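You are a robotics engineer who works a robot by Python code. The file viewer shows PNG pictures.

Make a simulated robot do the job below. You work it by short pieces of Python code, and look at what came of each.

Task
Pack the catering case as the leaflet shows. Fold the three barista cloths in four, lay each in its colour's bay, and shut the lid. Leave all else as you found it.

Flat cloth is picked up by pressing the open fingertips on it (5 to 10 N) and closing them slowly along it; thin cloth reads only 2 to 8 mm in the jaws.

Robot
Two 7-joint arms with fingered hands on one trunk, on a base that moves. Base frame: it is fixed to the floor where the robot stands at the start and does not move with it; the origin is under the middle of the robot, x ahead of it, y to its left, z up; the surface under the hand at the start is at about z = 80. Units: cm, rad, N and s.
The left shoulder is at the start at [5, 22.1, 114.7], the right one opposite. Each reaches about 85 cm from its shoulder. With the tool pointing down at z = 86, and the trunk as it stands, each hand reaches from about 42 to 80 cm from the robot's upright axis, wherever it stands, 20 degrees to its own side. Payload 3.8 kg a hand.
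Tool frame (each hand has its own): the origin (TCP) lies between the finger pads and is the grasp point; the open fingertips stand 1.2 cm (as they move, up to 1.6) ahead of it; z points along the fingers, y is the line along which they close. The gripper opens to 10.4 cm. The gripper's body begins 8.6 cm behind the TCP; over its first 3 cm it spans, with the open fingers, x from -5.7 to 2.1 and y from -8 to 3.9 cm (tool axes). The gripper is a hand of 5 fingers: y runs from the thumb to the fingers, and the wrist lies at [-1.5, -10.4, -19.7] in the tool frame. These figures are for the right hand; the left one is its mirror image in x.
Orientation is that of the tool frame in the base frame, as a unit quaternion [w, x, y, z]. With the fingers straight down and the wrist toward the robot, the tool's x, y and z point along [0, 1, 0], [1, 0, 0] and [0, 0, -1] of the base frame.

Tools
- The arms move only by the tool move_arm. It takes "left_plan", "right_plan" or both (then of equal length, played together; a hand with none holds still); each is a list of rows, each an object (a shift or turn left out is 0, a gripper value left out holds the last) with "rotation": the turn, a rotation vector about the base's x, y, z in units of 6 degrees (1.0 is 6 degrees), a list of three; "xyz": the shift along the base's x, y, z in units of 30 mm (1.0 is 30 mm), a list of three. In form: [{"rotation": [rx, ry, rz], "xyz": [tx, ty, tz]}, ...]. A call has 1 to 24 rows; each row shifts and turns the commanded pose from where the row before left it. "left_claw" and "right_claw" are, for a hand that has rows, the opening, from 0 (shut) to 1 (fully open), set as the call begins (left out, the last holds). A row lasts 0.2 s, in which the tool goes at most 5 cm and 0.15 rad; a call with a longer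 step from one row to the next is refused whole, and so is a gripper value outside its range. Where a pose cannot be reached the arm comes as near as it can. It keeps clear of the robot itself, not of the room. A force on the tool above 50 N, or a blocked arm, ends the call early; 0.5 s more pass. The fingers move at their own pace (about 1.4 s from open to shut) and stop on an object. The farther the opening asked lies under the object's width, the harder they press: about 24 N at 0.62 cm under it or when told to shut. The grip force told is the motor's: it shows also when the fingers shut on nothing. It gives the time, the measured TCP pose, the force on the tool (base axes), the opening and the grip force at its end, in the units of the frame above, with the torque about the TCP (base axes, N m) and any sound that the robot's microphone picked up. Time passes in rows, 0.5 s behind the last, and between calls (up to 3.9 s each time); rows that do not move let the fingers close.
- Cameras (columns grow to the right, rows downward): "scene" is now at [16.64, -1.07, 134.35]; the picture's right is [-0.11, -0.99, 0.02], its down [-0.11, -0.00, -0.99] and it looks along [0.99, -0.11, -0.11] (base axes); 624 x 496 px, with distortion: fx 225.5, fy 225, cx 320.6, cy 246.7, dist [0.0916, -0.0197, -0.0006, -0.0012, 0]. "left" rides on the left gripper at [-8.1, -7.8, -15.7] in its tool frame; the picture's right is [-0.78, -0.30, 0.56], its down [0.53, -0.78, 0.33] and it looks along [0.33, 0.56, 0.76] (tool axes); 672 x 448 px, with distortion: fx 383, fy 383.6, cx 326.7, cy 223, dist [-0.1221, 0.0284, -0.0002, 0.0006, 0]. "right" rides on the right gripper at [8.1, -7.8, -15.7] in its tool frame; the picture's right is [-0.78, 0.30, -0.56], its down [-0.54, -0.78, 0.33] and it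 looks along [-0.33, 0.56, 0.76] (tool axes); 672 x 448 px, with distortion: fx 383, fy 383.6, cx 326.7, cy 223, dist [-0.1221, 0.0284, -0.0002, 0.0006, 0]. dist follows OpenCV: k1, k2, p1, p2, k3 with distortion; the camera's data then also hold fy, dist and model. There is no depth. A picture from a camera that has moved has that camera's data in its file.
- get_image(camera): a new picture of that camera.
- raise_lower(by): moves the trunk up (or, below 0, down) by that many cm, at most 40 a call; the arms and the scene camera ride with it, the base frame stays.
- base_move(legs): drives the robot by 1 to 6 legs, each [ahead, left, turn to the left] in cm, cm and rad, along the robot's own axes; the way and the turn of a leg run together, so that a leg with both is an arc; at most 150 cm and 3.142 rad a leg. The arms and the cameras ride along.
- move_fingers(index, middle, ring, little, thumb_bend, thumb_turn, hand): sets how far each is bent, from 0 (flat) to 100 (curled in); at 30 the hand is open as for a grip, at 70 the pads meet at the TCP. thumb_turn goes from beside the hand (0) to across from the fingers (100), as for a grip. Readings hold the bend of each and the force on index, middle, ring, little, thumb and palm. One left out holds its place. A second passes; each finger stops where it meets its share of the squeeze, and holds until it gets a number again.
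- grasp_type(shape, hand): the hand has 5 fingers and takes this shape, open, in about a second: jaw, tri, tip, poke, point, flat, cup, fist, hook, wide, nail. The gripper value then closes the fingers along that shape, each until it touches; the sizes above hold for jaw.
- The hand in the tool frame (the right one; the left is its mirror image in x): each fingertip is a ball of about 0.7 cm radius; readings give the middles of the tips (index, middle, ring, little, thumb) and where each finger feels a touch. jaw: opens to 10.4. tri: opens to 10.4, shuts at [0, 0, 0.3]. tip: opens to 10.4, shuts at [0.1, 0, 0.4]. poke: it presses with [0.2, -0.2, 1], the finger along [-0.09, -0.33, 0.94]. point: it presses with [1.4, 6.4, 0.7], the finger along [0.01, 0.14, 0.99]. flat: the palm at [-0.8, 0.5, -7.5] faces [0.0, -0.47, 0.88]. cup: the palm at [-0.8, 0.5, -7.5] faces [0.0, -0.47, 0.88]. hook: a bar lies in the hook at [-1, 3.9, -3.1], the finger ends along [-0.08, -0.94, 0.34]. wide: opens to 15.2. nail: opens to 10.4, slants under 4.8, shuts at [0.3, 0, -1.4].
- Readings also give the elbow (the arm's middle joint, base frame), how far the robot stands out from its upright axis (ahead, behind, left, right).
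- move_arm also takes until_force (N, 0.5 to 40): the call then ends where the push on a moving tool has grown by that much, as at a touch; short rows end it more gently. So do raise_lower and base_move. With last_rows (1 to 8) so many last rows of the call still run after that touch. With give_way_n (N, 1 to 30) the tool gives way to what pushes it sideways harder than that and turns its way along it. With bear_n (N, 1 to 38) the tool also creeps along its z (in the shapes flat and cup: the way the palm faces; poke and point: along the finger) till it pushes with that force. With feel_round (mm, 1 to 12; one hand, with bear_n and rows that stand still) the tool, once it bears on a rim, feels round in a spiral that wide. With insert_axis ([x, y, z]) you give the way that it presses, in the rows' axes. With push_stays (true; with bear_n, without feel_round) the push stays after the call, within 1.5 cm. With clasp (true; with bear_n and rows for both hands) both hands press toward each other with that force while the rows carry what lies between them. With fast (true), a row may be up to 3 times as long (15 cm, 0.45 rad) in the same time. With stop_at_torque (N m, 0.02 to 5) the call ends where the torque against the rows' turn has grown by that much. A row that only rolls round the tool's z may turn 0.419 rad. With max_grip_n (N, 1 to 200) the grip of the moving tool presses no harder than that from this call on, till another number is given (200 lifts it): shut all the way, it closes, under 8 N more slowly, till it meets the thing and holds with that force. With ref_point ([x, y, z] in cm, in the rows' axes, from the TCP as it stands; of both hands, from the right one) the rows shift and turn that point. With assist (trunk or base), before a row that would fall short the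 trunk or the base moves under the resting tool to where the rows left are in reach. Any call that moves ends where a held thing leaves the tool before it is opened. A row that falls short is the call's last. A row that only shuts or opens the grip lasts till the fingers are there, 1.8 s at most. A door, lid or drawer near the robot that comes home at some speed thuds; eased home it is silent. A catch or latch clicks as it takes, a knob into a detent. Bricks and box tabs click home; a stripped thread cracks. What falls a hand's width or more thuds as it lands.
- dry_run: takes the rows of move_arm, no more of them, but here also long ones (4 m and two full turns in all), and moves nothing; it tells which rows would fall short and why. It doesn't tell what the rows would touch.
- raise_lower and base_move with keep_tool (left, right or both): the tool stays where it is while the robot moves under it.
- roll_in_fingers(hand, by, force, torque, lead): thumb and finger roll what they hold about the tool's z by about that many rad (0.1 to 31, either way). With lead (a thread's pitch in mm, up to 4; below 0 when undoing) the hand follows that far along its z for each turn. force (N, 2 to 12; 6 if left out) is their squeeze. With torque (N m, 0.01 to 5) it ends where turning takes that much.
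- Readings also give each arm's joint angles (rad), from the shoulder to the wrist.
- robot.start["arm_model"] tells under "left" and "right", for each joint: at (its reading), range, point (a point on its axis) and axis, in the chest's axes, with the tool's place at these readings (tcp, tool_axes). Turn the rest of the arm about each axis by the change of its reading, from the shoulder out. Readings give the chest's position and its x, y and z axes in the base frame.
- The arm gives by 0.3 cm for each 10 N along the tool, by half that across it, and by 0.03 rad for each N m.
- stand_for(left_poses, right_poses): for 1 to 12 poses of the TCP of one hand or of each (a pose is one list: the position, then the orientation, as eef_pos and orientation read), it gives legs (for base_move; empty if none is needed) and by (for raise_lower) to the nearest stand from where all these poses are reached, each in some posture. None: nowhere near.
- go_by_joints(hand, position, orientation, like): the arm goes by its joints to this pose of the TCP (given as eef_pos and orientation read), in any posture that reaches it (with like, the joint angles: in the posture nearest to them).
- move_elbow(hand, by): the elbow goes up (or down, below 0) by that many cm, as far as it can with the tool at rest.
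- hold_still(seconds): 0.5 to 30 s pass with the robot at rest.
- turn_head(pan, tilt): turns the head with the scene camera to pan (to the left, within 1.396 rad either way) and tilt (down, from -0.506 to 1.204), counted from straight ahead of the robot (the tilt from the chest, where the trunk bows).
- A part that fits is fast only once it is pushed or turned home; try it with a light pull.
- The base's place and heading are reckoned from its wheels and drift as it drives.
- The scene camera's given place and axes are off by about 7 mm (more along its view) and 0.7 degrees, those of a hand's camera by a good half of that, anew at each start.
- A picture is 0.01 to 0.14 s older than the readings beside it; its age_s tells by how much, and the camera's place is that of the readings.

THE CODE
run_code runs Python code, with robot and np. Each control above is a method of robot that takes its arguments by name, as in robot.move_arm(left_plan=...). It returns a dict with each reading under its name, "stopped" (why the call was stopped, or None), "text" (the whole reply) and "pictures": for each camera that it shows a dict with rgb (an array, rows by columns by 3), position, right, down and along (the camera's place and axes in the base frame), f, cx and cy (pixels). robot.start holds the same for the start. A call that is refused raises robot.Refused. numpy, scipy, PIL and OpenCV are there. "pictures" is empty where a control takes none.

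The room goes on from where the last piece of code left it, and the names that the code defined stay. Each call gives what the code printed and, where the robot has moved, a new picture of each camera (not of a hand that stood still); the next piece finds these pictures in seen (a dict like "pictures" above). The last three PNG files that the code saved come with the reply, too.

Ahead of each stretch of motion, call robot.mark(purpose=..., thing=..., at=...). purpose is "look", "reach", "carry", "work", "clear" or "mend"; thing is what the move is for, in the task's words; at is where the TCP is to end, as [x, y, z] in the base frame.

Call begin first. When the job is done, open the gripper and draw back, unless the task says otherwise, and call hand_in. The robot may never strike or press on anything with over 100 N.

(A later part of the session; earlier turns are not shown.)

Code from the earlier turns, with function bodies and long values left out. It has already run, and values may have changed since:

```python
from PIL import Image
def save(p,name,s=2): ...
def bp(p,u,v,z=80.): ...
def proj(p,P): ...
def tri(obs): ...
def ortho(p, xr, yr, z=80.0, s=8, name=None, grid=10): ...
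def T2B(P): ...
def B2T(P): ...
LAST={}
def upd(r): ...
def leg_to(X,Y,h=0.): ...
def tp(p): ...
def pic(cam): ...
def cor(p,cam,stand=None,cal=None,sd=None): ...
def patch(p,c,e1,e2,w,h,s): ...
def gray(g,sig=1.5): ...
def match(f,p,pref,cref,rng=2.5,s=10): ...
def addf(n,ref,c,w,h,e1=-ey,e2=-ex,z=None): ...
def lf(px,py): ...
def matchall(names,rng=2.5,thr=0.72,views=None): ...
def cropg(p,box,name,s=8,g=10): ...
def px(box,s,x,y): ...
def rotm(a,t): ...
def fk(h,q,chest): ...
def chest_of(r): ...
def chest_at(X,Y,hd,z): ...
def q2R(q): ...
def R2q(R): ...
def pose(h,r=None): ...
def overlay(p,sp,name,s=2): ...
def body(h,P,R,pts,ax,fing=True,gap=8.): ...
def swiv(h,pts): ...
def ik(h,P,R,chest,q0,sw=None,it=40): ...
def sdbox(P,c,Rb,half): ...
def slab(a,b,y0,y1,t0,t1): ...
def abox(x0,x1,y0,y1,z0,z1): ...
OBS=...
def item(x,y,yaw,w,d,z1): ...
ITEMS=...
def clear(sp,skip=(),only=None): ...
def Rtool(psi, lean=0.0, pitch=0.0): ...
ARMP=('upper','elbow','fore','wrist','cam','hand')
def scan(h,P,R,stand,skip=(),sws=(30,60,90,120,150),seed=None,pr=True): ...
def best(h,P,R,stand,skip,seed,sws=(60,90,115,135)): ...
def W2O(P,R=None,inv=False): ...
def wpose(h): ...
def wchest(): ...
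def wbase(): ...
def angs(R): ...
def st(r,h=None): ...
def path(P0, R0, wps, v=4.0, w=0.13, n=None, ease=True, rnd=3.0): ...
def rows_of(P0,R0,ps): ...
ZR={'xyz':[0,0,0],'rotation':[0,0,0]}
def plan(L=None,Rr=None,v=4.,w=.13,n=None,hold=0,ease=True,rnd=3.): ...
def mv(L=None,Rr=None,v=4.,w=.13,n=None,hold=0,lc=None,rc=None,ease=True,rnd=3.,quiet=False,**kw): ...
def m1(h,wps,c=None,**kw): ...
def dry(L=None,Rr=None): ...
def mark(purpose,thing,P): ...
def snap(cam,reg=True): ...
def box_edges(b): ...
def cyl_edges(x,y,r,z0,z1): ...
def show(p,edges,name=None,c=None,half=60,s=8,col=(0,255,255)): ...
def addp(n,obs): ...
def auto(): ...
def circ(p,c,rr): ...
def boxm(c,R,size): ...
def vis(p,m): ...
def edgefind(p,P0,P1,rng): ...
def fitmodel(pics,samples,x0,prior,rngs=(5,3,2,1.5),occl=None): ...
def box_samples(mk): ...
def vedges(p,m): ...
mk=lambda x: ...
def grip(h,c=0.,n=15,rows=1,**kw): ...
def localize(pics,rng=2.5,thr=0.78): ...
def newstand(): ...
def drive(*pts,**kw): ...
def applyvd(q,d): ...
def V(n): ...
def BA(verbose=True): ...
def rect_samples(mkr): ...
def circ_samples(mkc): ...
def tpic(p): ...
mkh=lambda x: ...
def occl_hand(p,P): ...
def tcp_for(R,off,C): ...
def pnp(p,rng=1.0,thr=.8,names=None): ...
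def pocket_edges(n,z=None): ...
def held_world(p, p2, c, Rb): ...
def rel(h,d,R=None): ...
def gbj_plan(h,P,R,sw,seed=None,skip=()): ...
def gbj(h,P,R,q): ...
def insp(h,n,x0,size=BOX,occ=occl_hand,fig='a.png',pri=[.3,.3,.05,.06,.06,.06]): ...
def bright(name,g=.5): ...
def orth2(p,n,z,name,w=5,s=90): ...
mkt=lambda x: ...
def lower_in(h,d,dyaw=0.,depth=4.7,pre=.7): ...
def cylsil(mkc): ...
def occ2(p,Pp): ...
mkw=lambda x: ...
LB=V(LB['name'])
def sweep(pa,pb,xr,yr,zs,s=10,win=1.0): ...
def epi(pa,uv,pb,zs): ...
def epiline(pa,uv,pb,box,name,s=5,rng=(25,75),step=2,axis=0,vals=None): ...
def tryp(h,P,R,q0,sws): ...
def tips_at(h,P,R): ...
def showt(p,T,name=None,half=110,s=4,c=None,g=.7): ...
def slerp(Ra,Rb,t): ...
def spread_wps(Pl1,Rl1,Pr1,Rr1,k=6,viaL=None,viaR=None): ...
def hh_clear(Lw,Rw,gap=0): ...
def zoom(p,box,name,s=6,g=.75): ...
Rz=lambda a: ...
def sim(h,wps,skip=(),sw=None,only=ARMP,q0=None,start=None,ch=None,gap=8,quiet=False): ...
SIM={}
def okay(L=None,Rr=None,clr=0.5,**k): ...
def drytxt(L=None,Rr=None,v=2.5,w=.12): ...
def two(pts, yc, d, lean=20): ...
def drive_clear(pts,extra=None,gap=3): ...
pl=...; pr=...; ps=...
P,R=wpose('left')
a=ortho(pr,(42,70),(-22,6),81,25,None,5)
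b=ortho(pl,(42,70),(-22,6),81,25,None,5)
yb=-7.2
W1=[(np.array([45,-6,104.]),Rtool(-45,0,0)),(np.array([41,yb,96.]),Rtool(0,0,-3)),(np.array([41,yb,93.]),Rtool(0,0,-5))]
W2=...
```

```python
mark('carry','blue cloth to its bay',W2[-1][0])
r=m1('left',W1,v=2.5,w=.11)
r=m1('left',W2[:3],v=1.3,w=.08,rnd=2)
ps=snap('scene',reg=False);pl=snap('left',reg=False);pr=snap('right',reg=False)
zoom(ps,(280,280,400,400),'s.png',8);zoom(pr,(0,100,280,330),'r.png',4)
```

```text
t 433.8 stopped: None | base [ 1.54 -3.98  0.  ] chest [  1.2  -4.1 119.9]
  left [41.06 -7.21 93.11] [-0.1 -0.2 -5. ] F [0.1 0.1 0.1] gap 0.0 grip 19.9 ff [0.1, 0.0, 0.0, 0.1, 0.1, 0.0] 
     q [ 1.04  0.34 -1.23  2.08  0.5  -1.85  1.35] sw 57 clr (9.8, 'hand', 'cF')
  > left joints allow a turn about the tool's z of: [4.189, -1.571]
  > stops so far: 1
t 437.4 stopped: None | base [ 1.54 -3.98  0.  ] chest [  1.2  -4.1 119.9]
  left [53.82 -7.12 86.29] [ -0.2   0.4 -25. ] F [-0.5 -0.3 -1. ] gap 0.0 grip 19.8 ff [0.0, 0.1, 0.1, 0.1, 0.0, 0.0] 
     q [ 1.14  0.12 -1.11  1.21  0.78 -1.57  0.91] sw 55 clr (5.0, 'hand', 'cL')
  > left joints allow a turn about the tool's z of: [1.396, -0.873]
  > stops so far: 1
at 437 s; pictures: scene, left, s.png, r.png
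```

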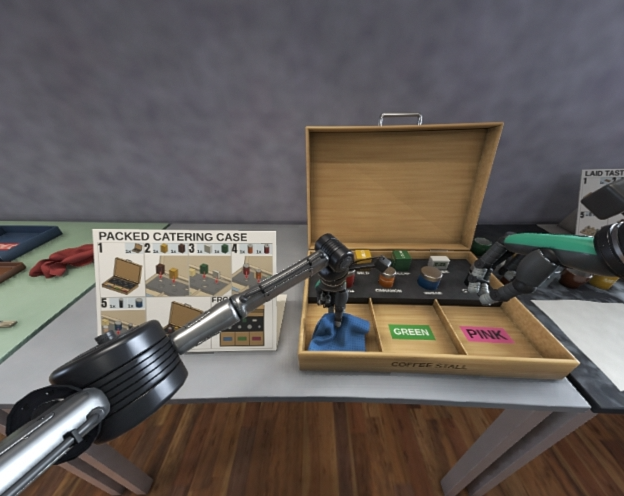

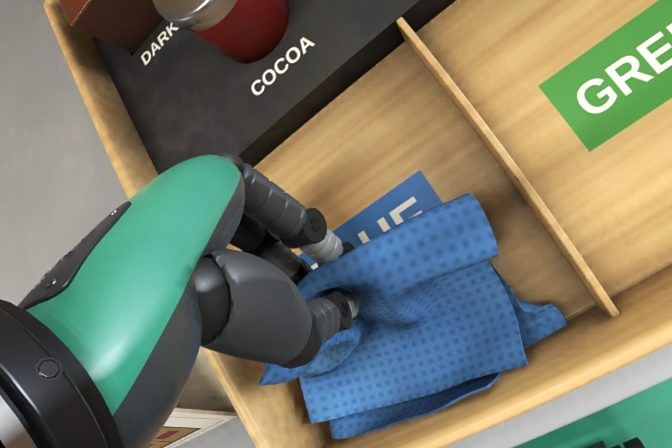

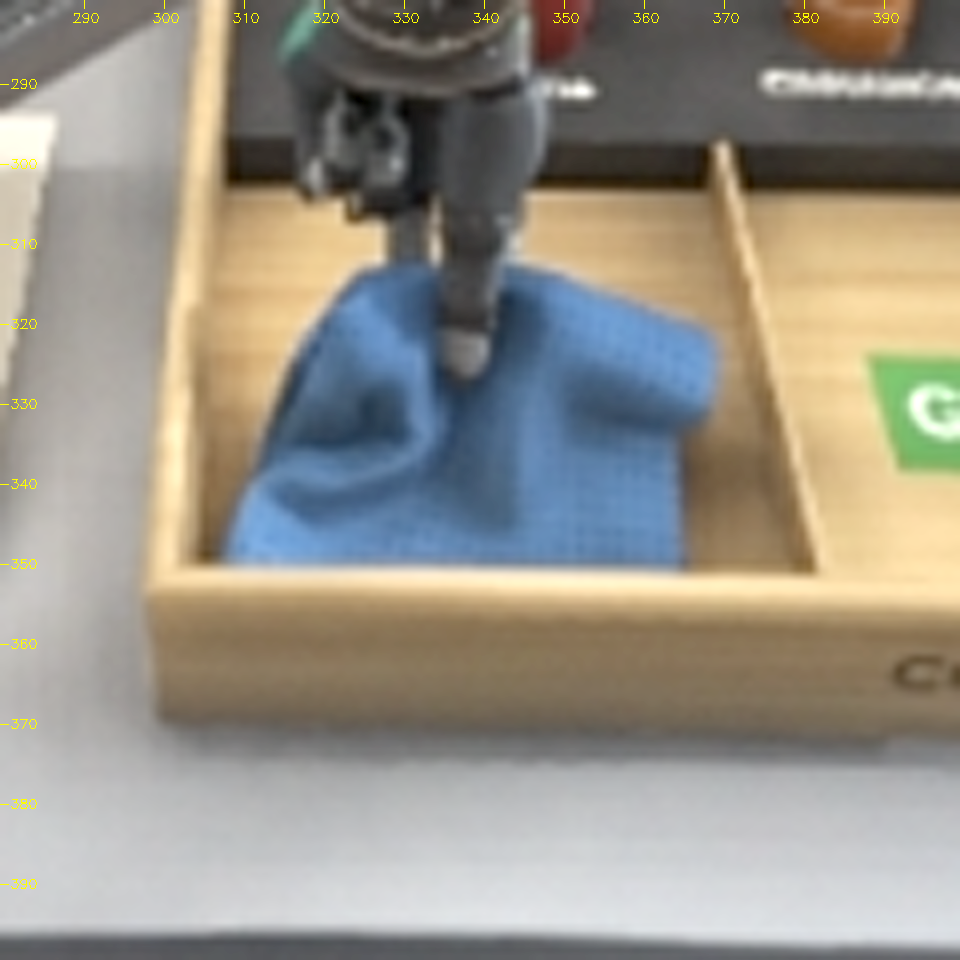

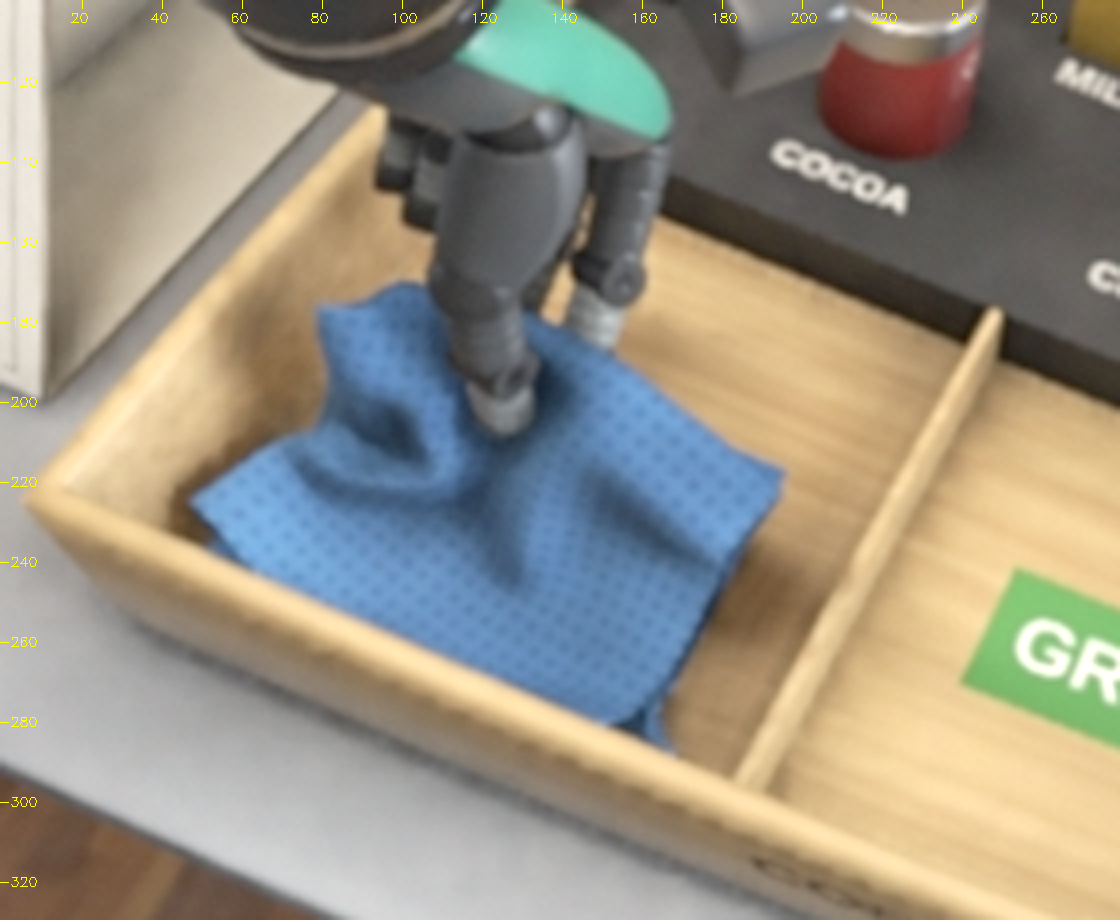

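```python
yb=-7.5
r=m1('left',[(np.array([56.8,yb,84.2]),Rtool(0,0,-25)),(np.array([58.8,yb,83.1]),Rtool(0,0,-22))],v=1.0,w=.08,rnd=2,until_force=6)
ps=snap('scene',reg=False);pl=snap('left',reg=False);pr=snap('right',reg=False)
zoom(pl,(200,130,660,448),'l.png',3);zoom(pr,(0,100,280,330),'r.png',4)
a=ortho(pr,(42,70),(-22,6),81.5,25,None,5);b=ortho(pl,(42,70),(-22,6),81.5,25,None,5);Image.fromarray(np.hstack([a,b])).save('a.png')
```

```text
t 440.4 stopped: None | base [ 1.54 -3.98  0.  ] chest [  1.2  -4.1 119.9]
  left [58.9  -7.53 83.22] [ -0.   -0.3 -22. ] F [ 0.7 -0.1  0.5] gap 0.0 grip 20.3 ff [0.0, 0.0, 0.0, 0.0, 0.1, 0.0] 
     q [ 1.18 -0.02 -1.13  0.88  0.73 -1.39  0.79] sw 55 clr (1.8, 'hand', 'ins')
  > left joints allow a turn about the tool's z of: [1.047, -0.524]
  > stops so far: 1
at 440 s; pictures: scene, left, l.png, r.png, a.png
```

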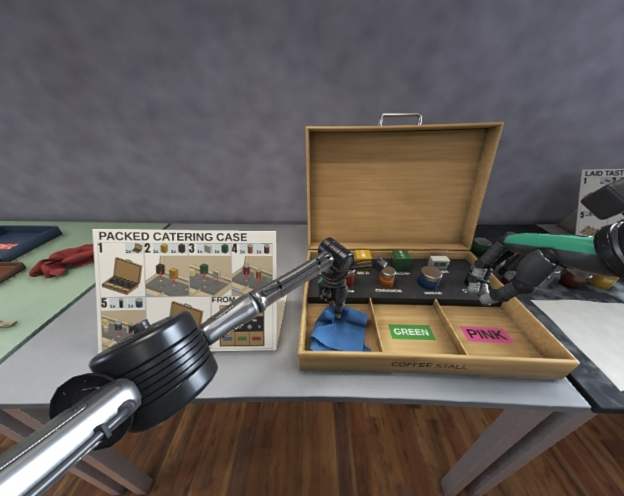

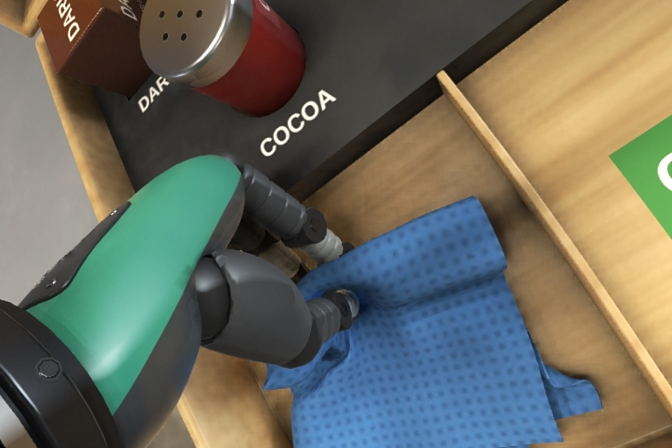

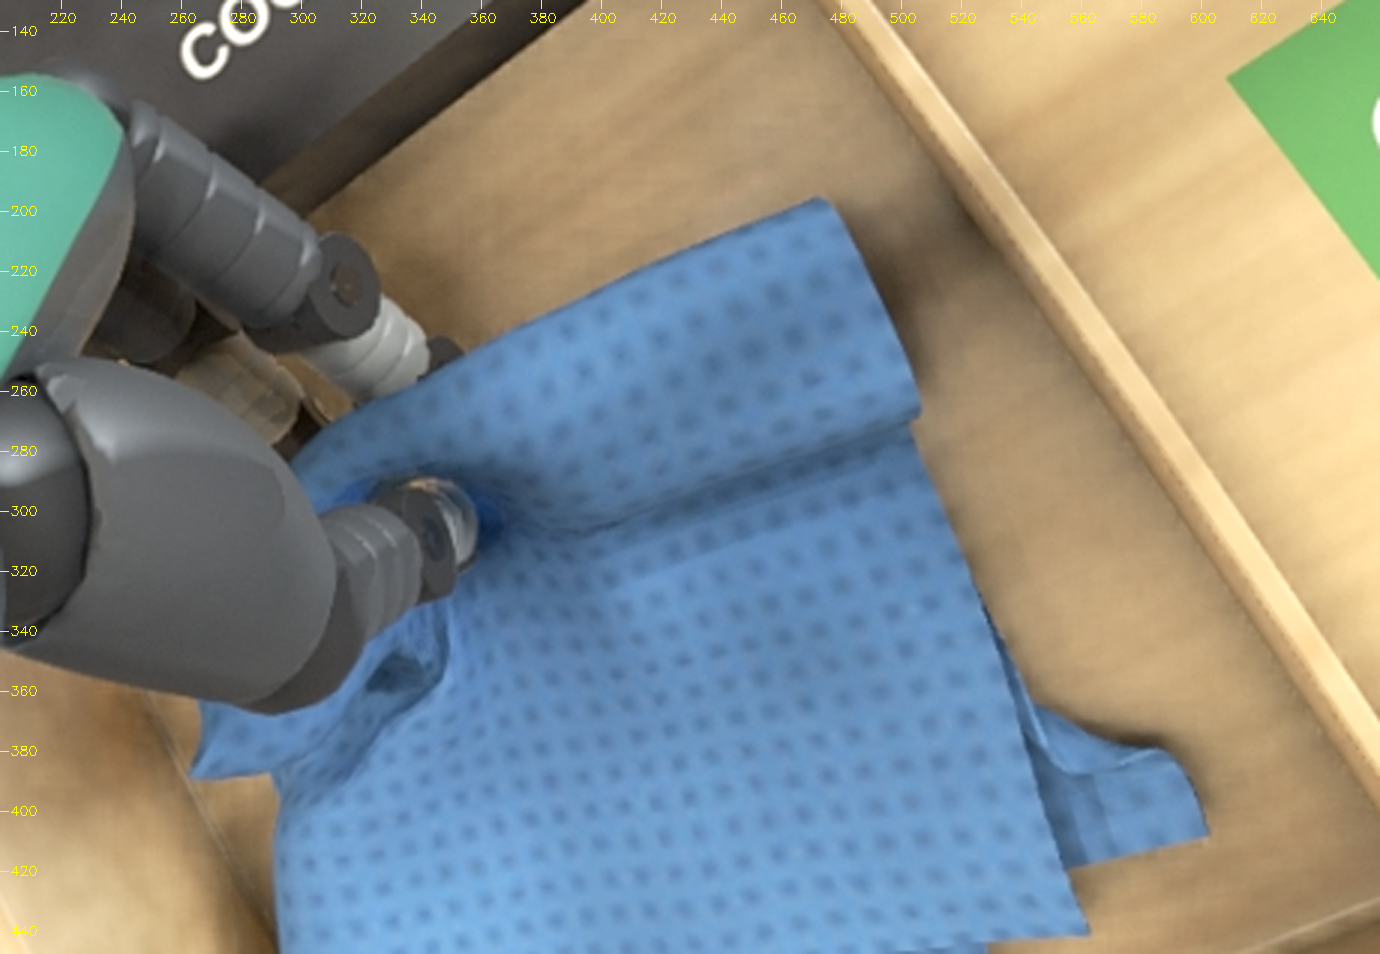

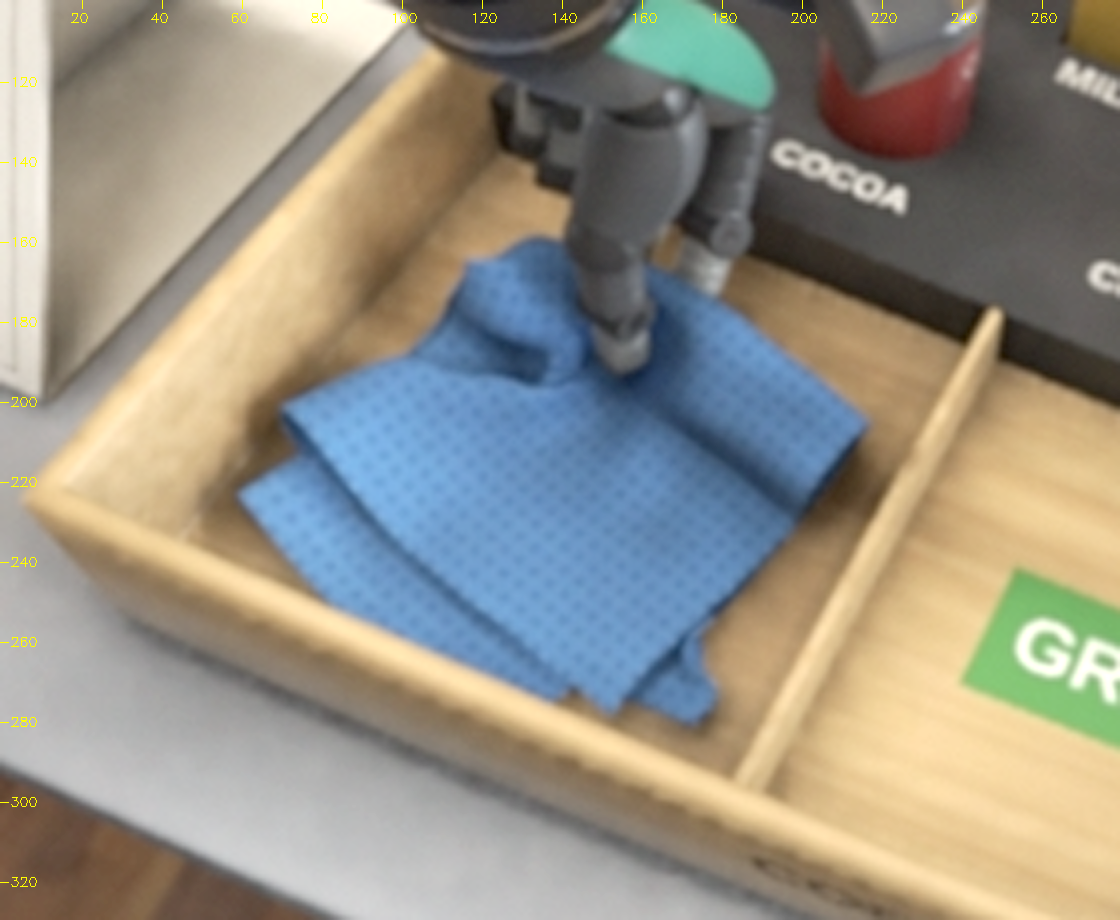

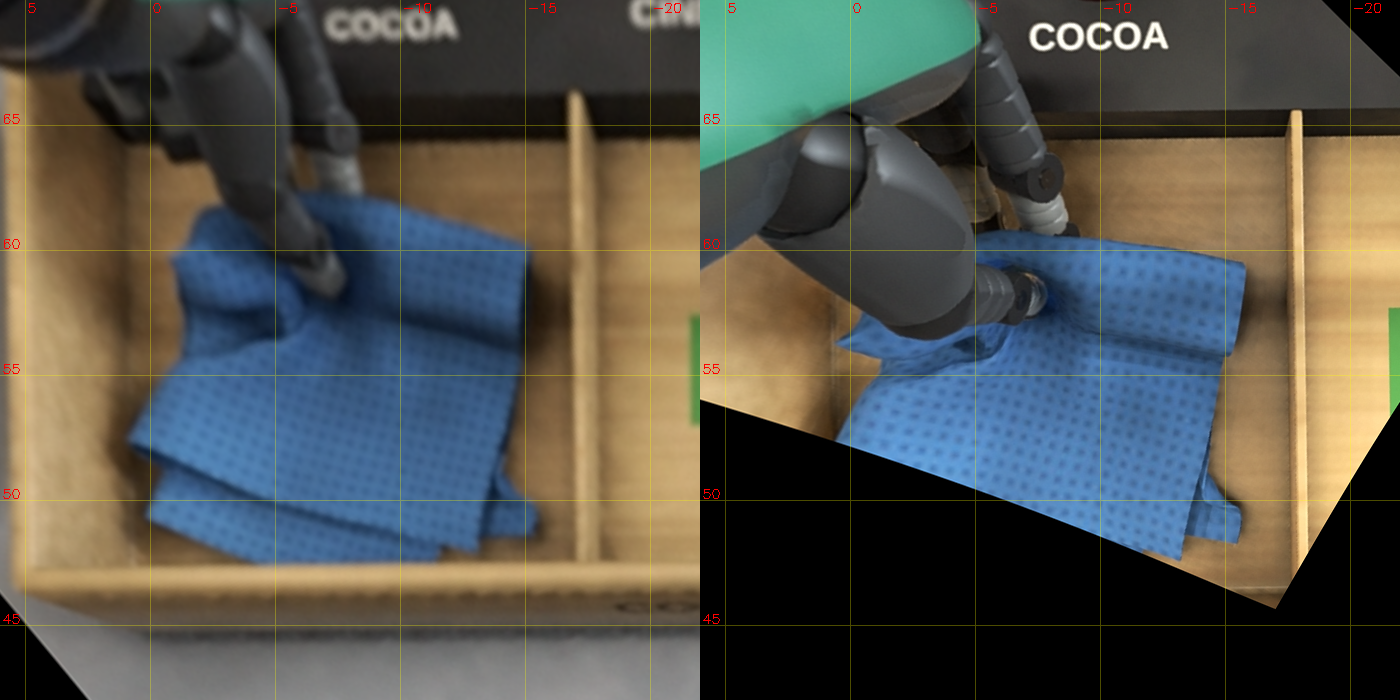

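```python
P1=np.array([59.9,-7.9,83.1]);R1=Rtool(13,0,-14)
Wup=[(P1+[0.5,0,2.5],R1),(P1+[0.8,0,5.5],R1),(np.array([58,-7,96.]),Rtool(5,0,-10))]
if okay([(P1,R1)]+Wup,None,gap=2.5,only=None,skip=('floor','table')):
    r=m1('left',[(P1,R1)],v=.6,w=.06,until_force=6)
    mark('clear','blue cloth',Wup[-1][0])
    r=upd(robot.move_arm(left_plan=[ZR],left_claw=.24));st(r,'left')
    r=m1('left',Wup,v=1.6)
ps=snap('scene',reg=False);pl=snap('left',reg=False);pr=snap('right',reg=False)
zoom(pl,(200,130,660,448),'l.png',3);zoom(pr,(0,100,280,330),'r.png',4)
a=ortho(pr,(42,70),(-22,6),81.5,25,None,5);b=ortho(pl,(42,70),(-22,6),81.5,25,None,5);Image.fromarray(np.hstack([a,b])).save('a.png')
```

```text
sim left worst (1.2, 'fing', 'ins', array([59.7, -7.8, 83.2])) err 0.02 margin 0.38 min|q6| 1.39 q [ 1.26  0.14 -1.1   1.36  0.65 -1.63  1.05] sw 58
t 442.3 stopped: None | base [ 1.54 -3.98  0.  ] chest [  1.2  -4.  119.9]
  left [59.85 -7.87 83.04] [ 13.1   0.4 -13.6] F [0.3 0.4 0.7] gap 0.0 grip 19.9 ff [0.0, 0.0, 0.0, 0.1, 0.1, 0.1] 
     q [ 1.14  0.01 -1.16  1.    0.56 -1.4   1.12] sw 56 clr (2.2, 'hand', 'ins')
  > left joints allow a turn about the tool's z of: [1.396, -0.524]
  > stops so far: 1
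t 443.6 stopped: None | base [ 1.53 -3.98  0.  ] chest [  1.1  -4.  120. ]
  left [59.64 -7.99 83.1 ] [ 13.3   0.4 -13.4] F [-6.6  0.9  3. ] gap 2.42 grip 0.1 ff [0.1, 7.0, 0.0, 0.0, 0.0, 0.0] 
     q [ 1.14  0.01 -1.16  1.    0.56 -1.4   1.13] sw 56 clr (2.5, 'hand', 'ins')
  > left joints allow a turn about the tool's z of: [1.396, -0.524]
  > stops so far: 1
t 446.4 stopped: None | base [ 1.54 -3.98  0.  ] chest [  1.3  -4.1 119.9]
  left [57.97 -6.74 95.95] [  4.6  -0.3 -10.5] F [ 0.2 -0.5 -0.3] gap 2.57 grip 0.0 ff [0.1, 0.0, 0.0, 0.0, 0.1, 0.0] 
     q [ 1.27  0.15 -1.1   1.35  0.67 -1.63  1.03] sw 58 clr (9.5, 'hand', 'leaflet')
  > left joints allow a turn about the tool's z of: [1.745, -1.047]
  > stops so far: 1
at 446 s; pictures: scene, left, l.png, r.png, a.png
```

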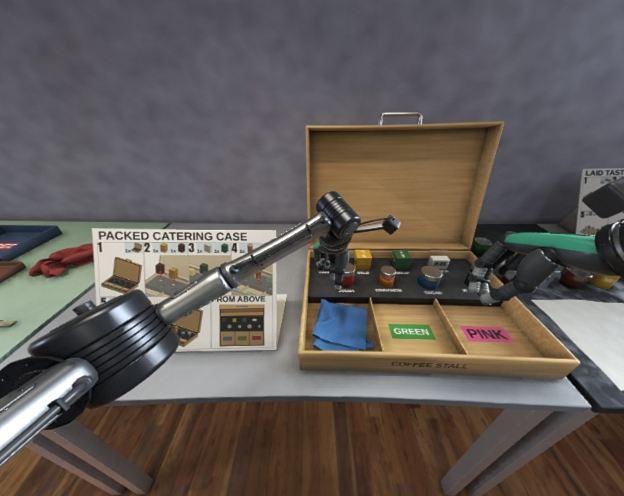

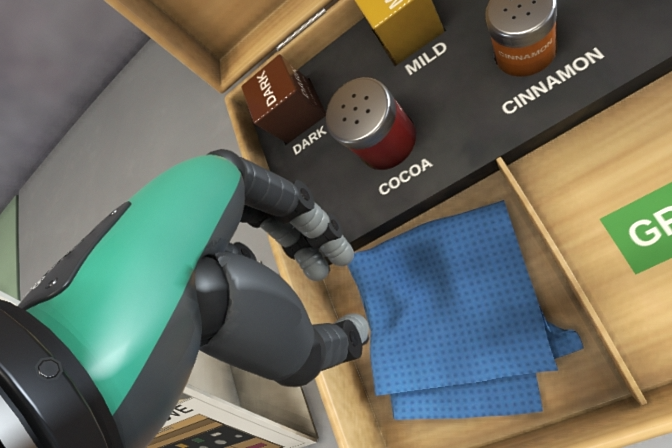

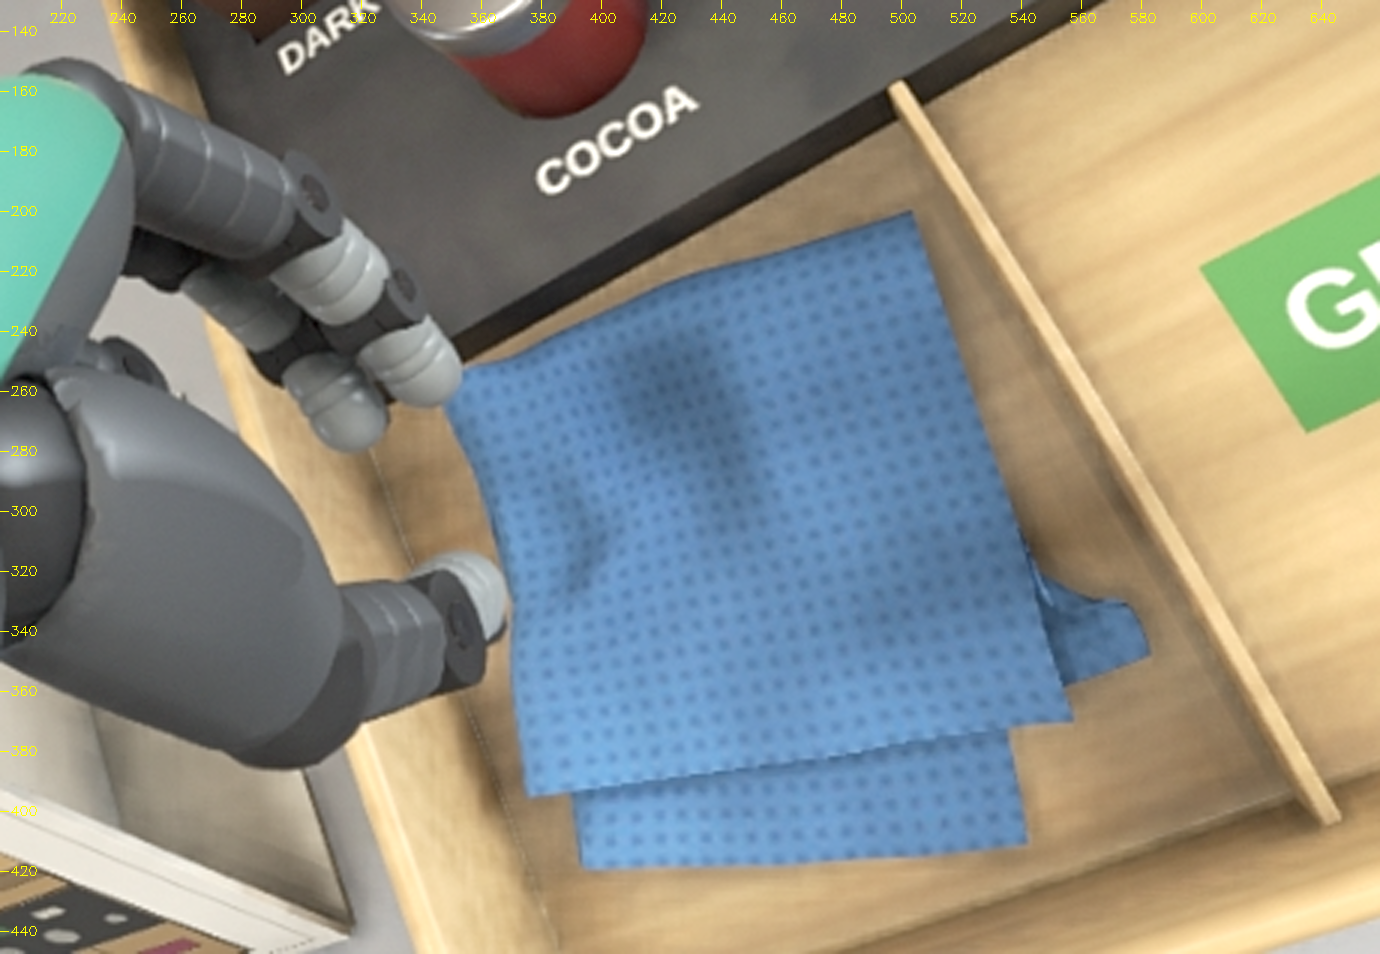

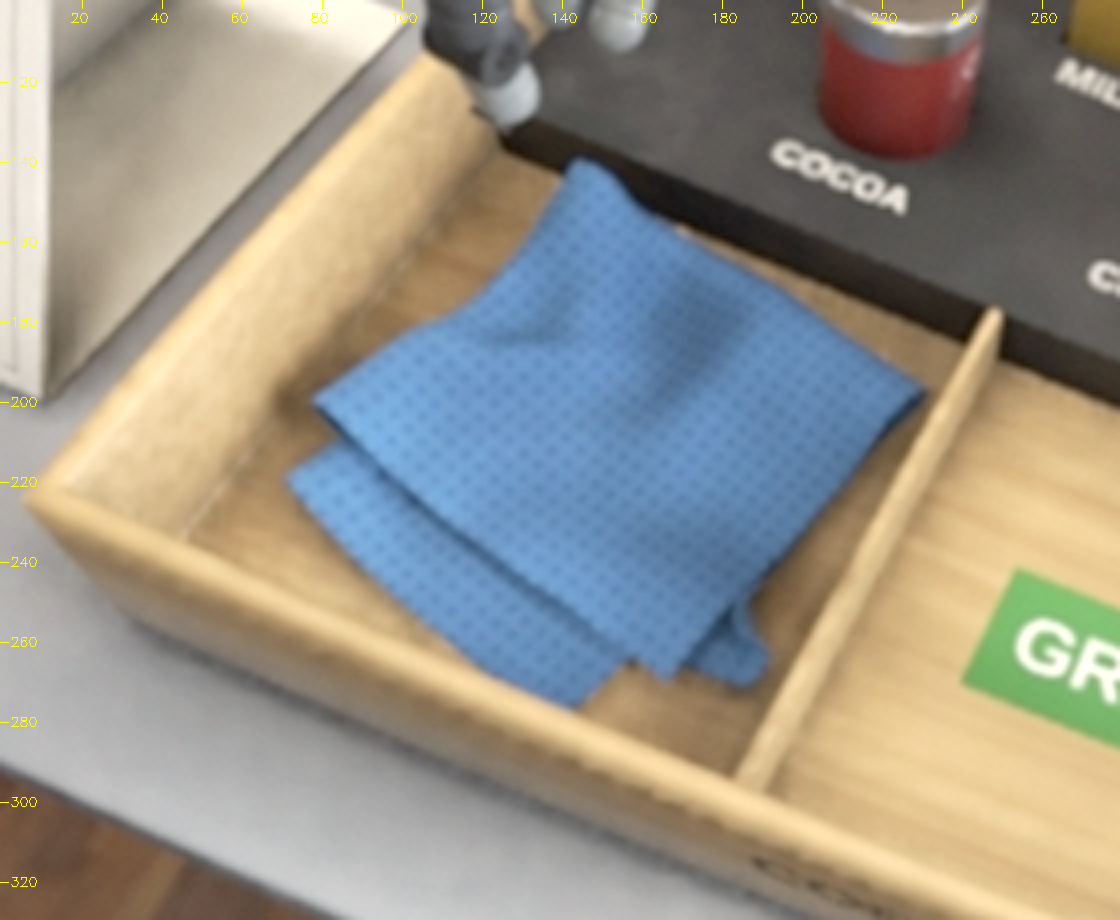

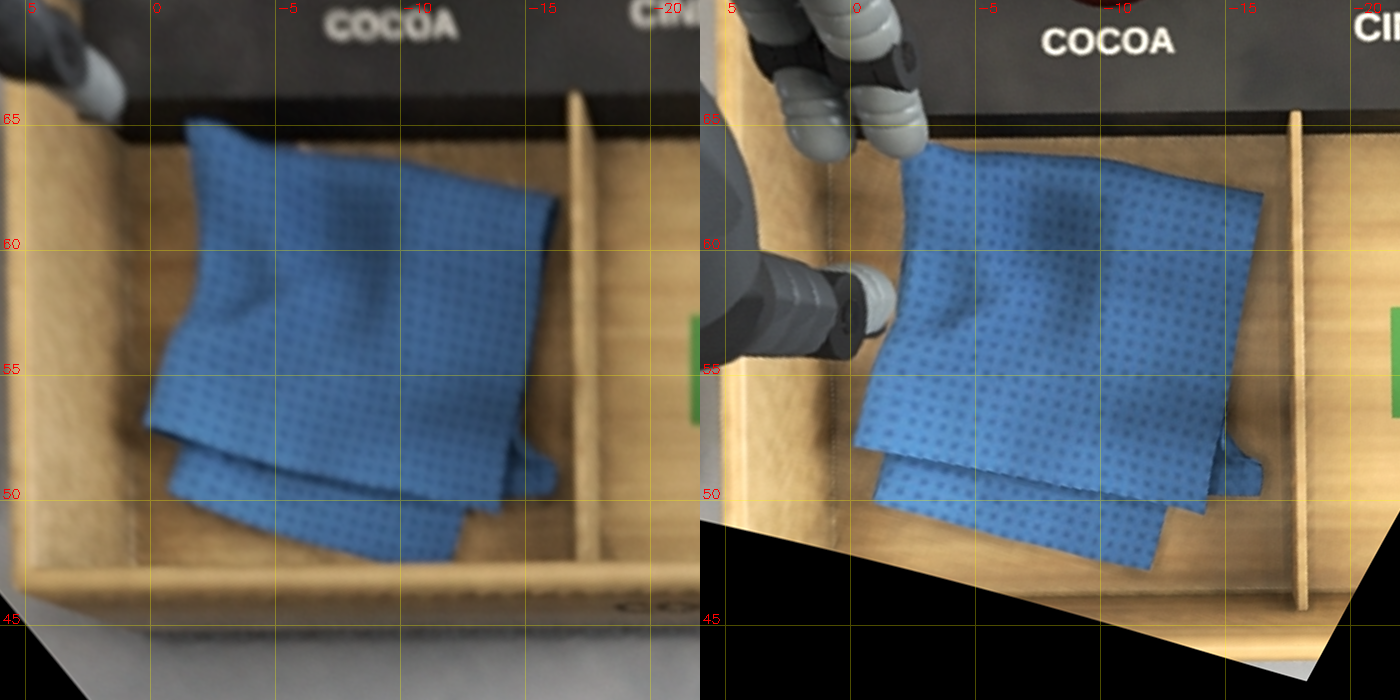

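```python
Lw=[(np.array([54,-4,105.]),Rtool(0,0,-3)),(np.array([51,12,109.]),Rtool(0,0,0))]
mark('reach','green cloth',[80,172,83])
if okay(Lw,None,gap=4): r=m1('left',Lw,v=3.5,c=.45)
pts=[(2.5,75,0),(15,152,0)]
if drive_clear(pts,gap=4)>2:
    r=drive(*pts)
    ps=snap('scene');pl_=snap('left');pr=snap('right');localize([ps,pl_,pr],5.0)
    ps=V(ps['name']);pl=V(pl_['name']);pr=V(pr['name']);print(wbase(),wpose('left')[0],wpose('right')[0])
    save(pl,'l.png');save(ps,'s.png')
```

```text
sim left worst (9.0, 'hand', 'leaflet', array([ 52.7,   2.8, 106.7])) err 0.0 margin 0.2 min|q6| 1.67 q [ 1.21  0.79 -0.77  2.07  0.9  -1.77  0.9 ] sw 61
t 448.8 stopped: None | base [ 1.54 -3.98  0.  ] chest [  1.3  -4.  120. ]
  left [ 51.16  11.96 108.99] [-0.1 -0.2 -0.3] F [-0.7 -0.1 -0.5] gap 4.54 grip 0.0 ff [0.0, 0.1, 0.0, 0.1, 0.0, 0.1] 
     q [ 1.22  0.78 -0.78  2.05  0.9  -1.77  0.89] sw 61 clr (11.3, 'hand', 'leaflet')
  > left joints allow a turn about the tool's z of: [3.491, -2.443]
  > stops so far: 1
drive clearance (9.4, 'fing', 'leaflet', array([ 1.9, 26.4,  0. ]))
t 457.9 stopped: None | base [ 13.72 151.63   0.  ] chest [ 13.6 151.7 119.9]
  left [ 63.59 167.54 109.09] [-0.3  0.   0.2] F [ 0.3 -0.5 -0.2] gap 4.54 grip 0.1 ff [0.0, 0.0, 0.0, 0.1, 0.1, 0.1] 
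     q [ 1.22  0.78 -0.78  2.06  0.9  -1.76  0.9 ] sw 61 clr (25.1, 'elbow', 'table')
  right [ 55.73 127.17 107.93] [ -0.1 -19.9  -0. ] F [ 0.7 -0.1 -0.4] gap 0.55 grip 0.0 ff [0.0, 0.1, 0.1, 0.1, 0.0, 0.0] 
     q [ 1.69  1.64 -1.38  2.33 -1.63  1.04 -2.27] sw 86 clr (30.1, 'hand', 'table')
  > stops so far: 1
loc [1.12, 2.74, -0.007] [('S180', 5), ('L181', 1), ('R182', 2)] med 0.24 max 3.0
(np.float64(15.050362854272699), np.float64(155.0012397070935), np.float64(0.00014723803498333052)) [ 64.92 170.91 109.09] [ 57.05 130.53 107.93]
at 458 s; pictures: scene, right, left, l.png, s.png
```

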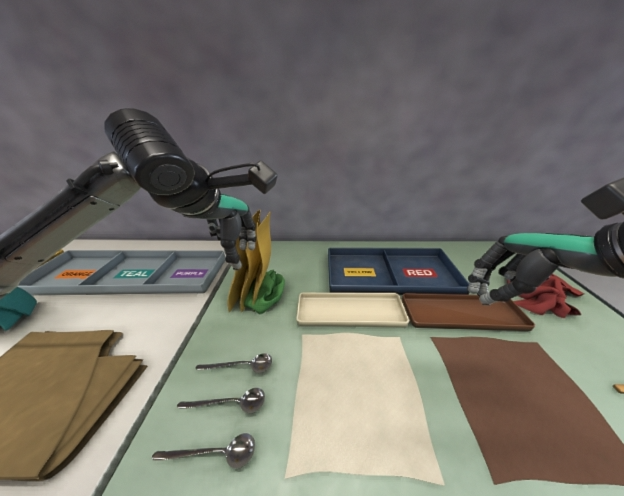

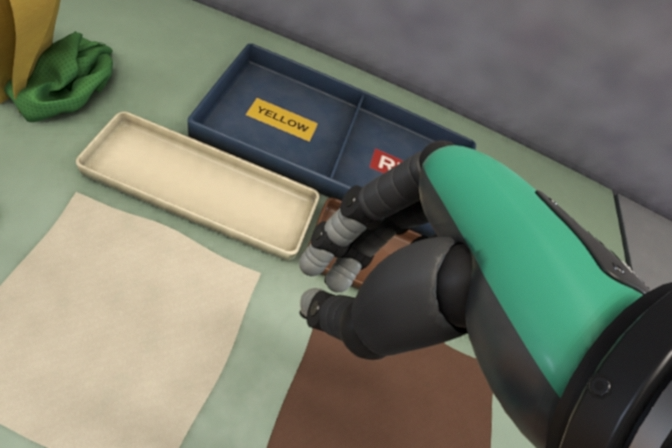

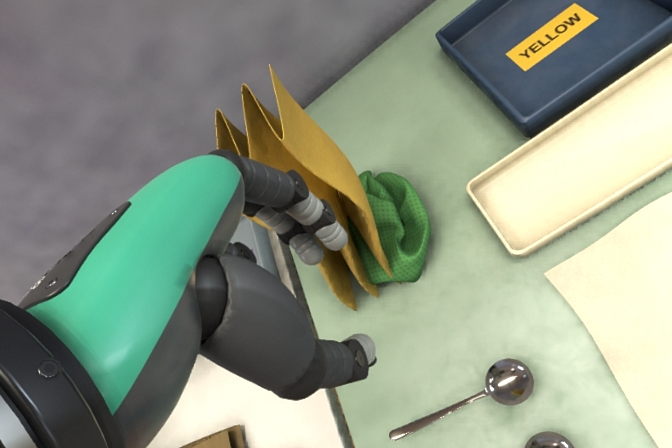

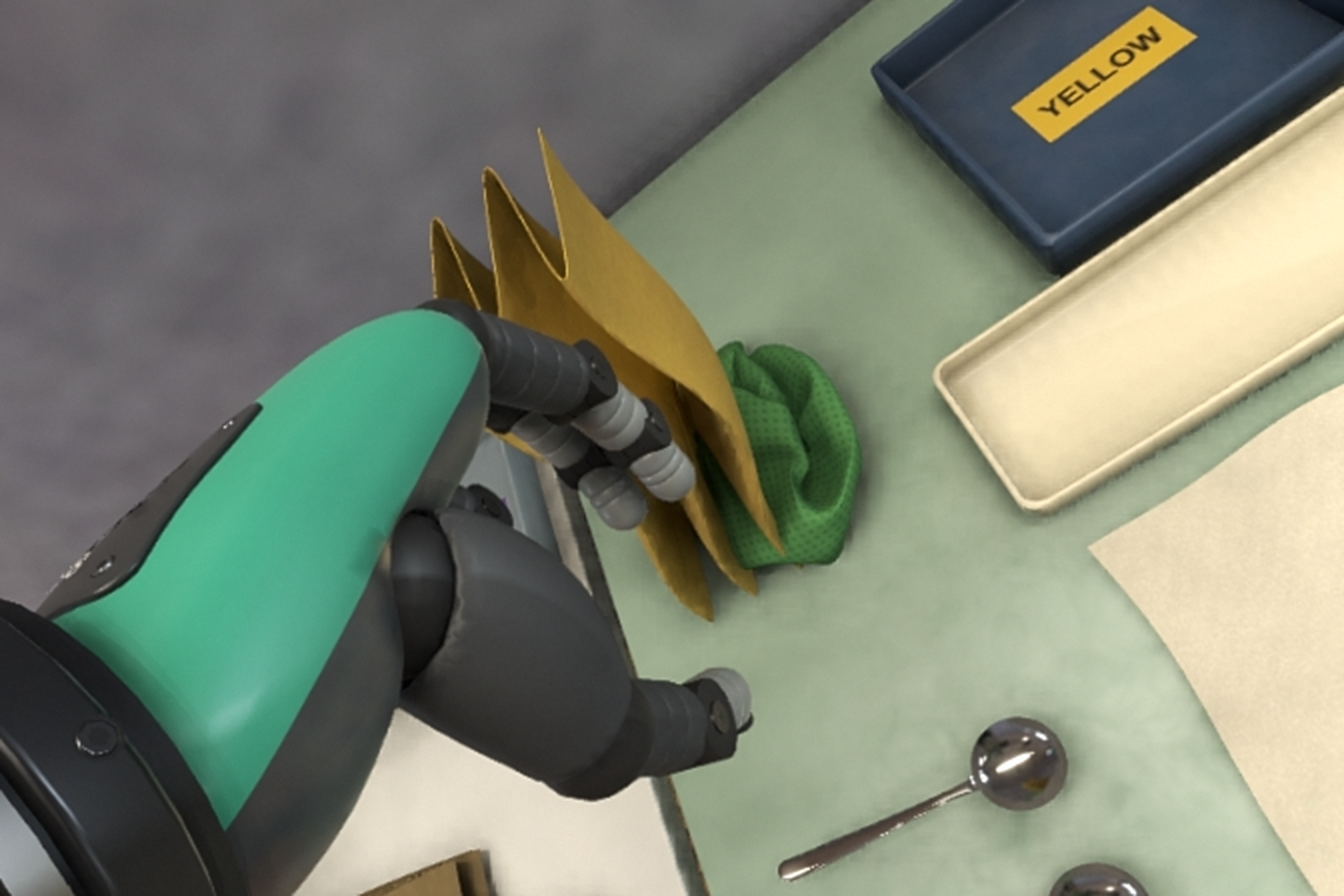

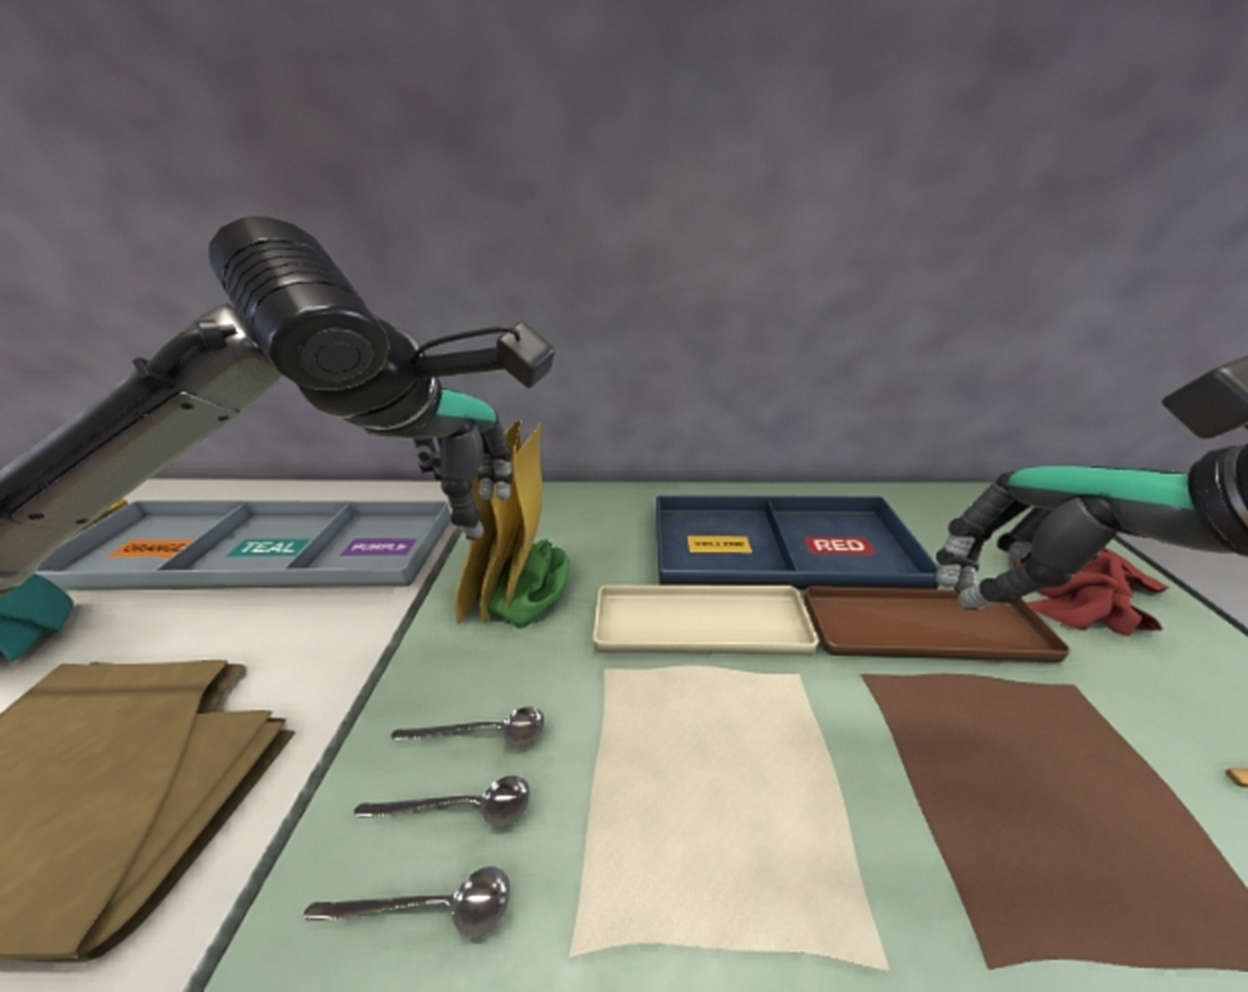

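```python
a=ortho(ps,(38,100),(120,190),80,10,None,10);b=ortho(V('S51'),(38,100),(120,190),80,10,None,10);Image.fromarray(np.hstack([a,b])).save('a.png')
a=zoom(pl,(335,160,445,300),'l.png',7);b=zoom(pr,(0,0,130,140),'l.png',7);Image.fromarray(np.hstack([a,b])).save('l.png')
for n in ('L47','L48','L52','R53','L54','L55','S50','S51'):
    p=V(n);print(n,np.round(p['position'],0),np.round(proj(p,np.array([83,174,82.]))))
print(np.round(proj(LB,np.array([83,174,82.]))))
zoom(ps,(225,255,300,325),'s.png',12)
```

```text
L47 [ 63. -31. 129.] [[-10000. -10000.]]
L48 [ 63. -42. 107.] [[-10000. -10000.]]
L52 [ 46. 158. 132.] [[339. 222.]]
R53 [ 41. 125. 128.] [[-10000. -10000.]]
L54 [ 44. 157. 107.] [[-10000. -10000.]]
L55 [ 47. 157. 106.] [[-10000. -10000.]]
S50 [ 27. -27. 138.] [[-10000. -10000.]]
S51 [ 16. 143. 137.] [[240. 230.]]
[[339. 222.]]
at 458 s; pictures: a.png, l.png, s.png
```

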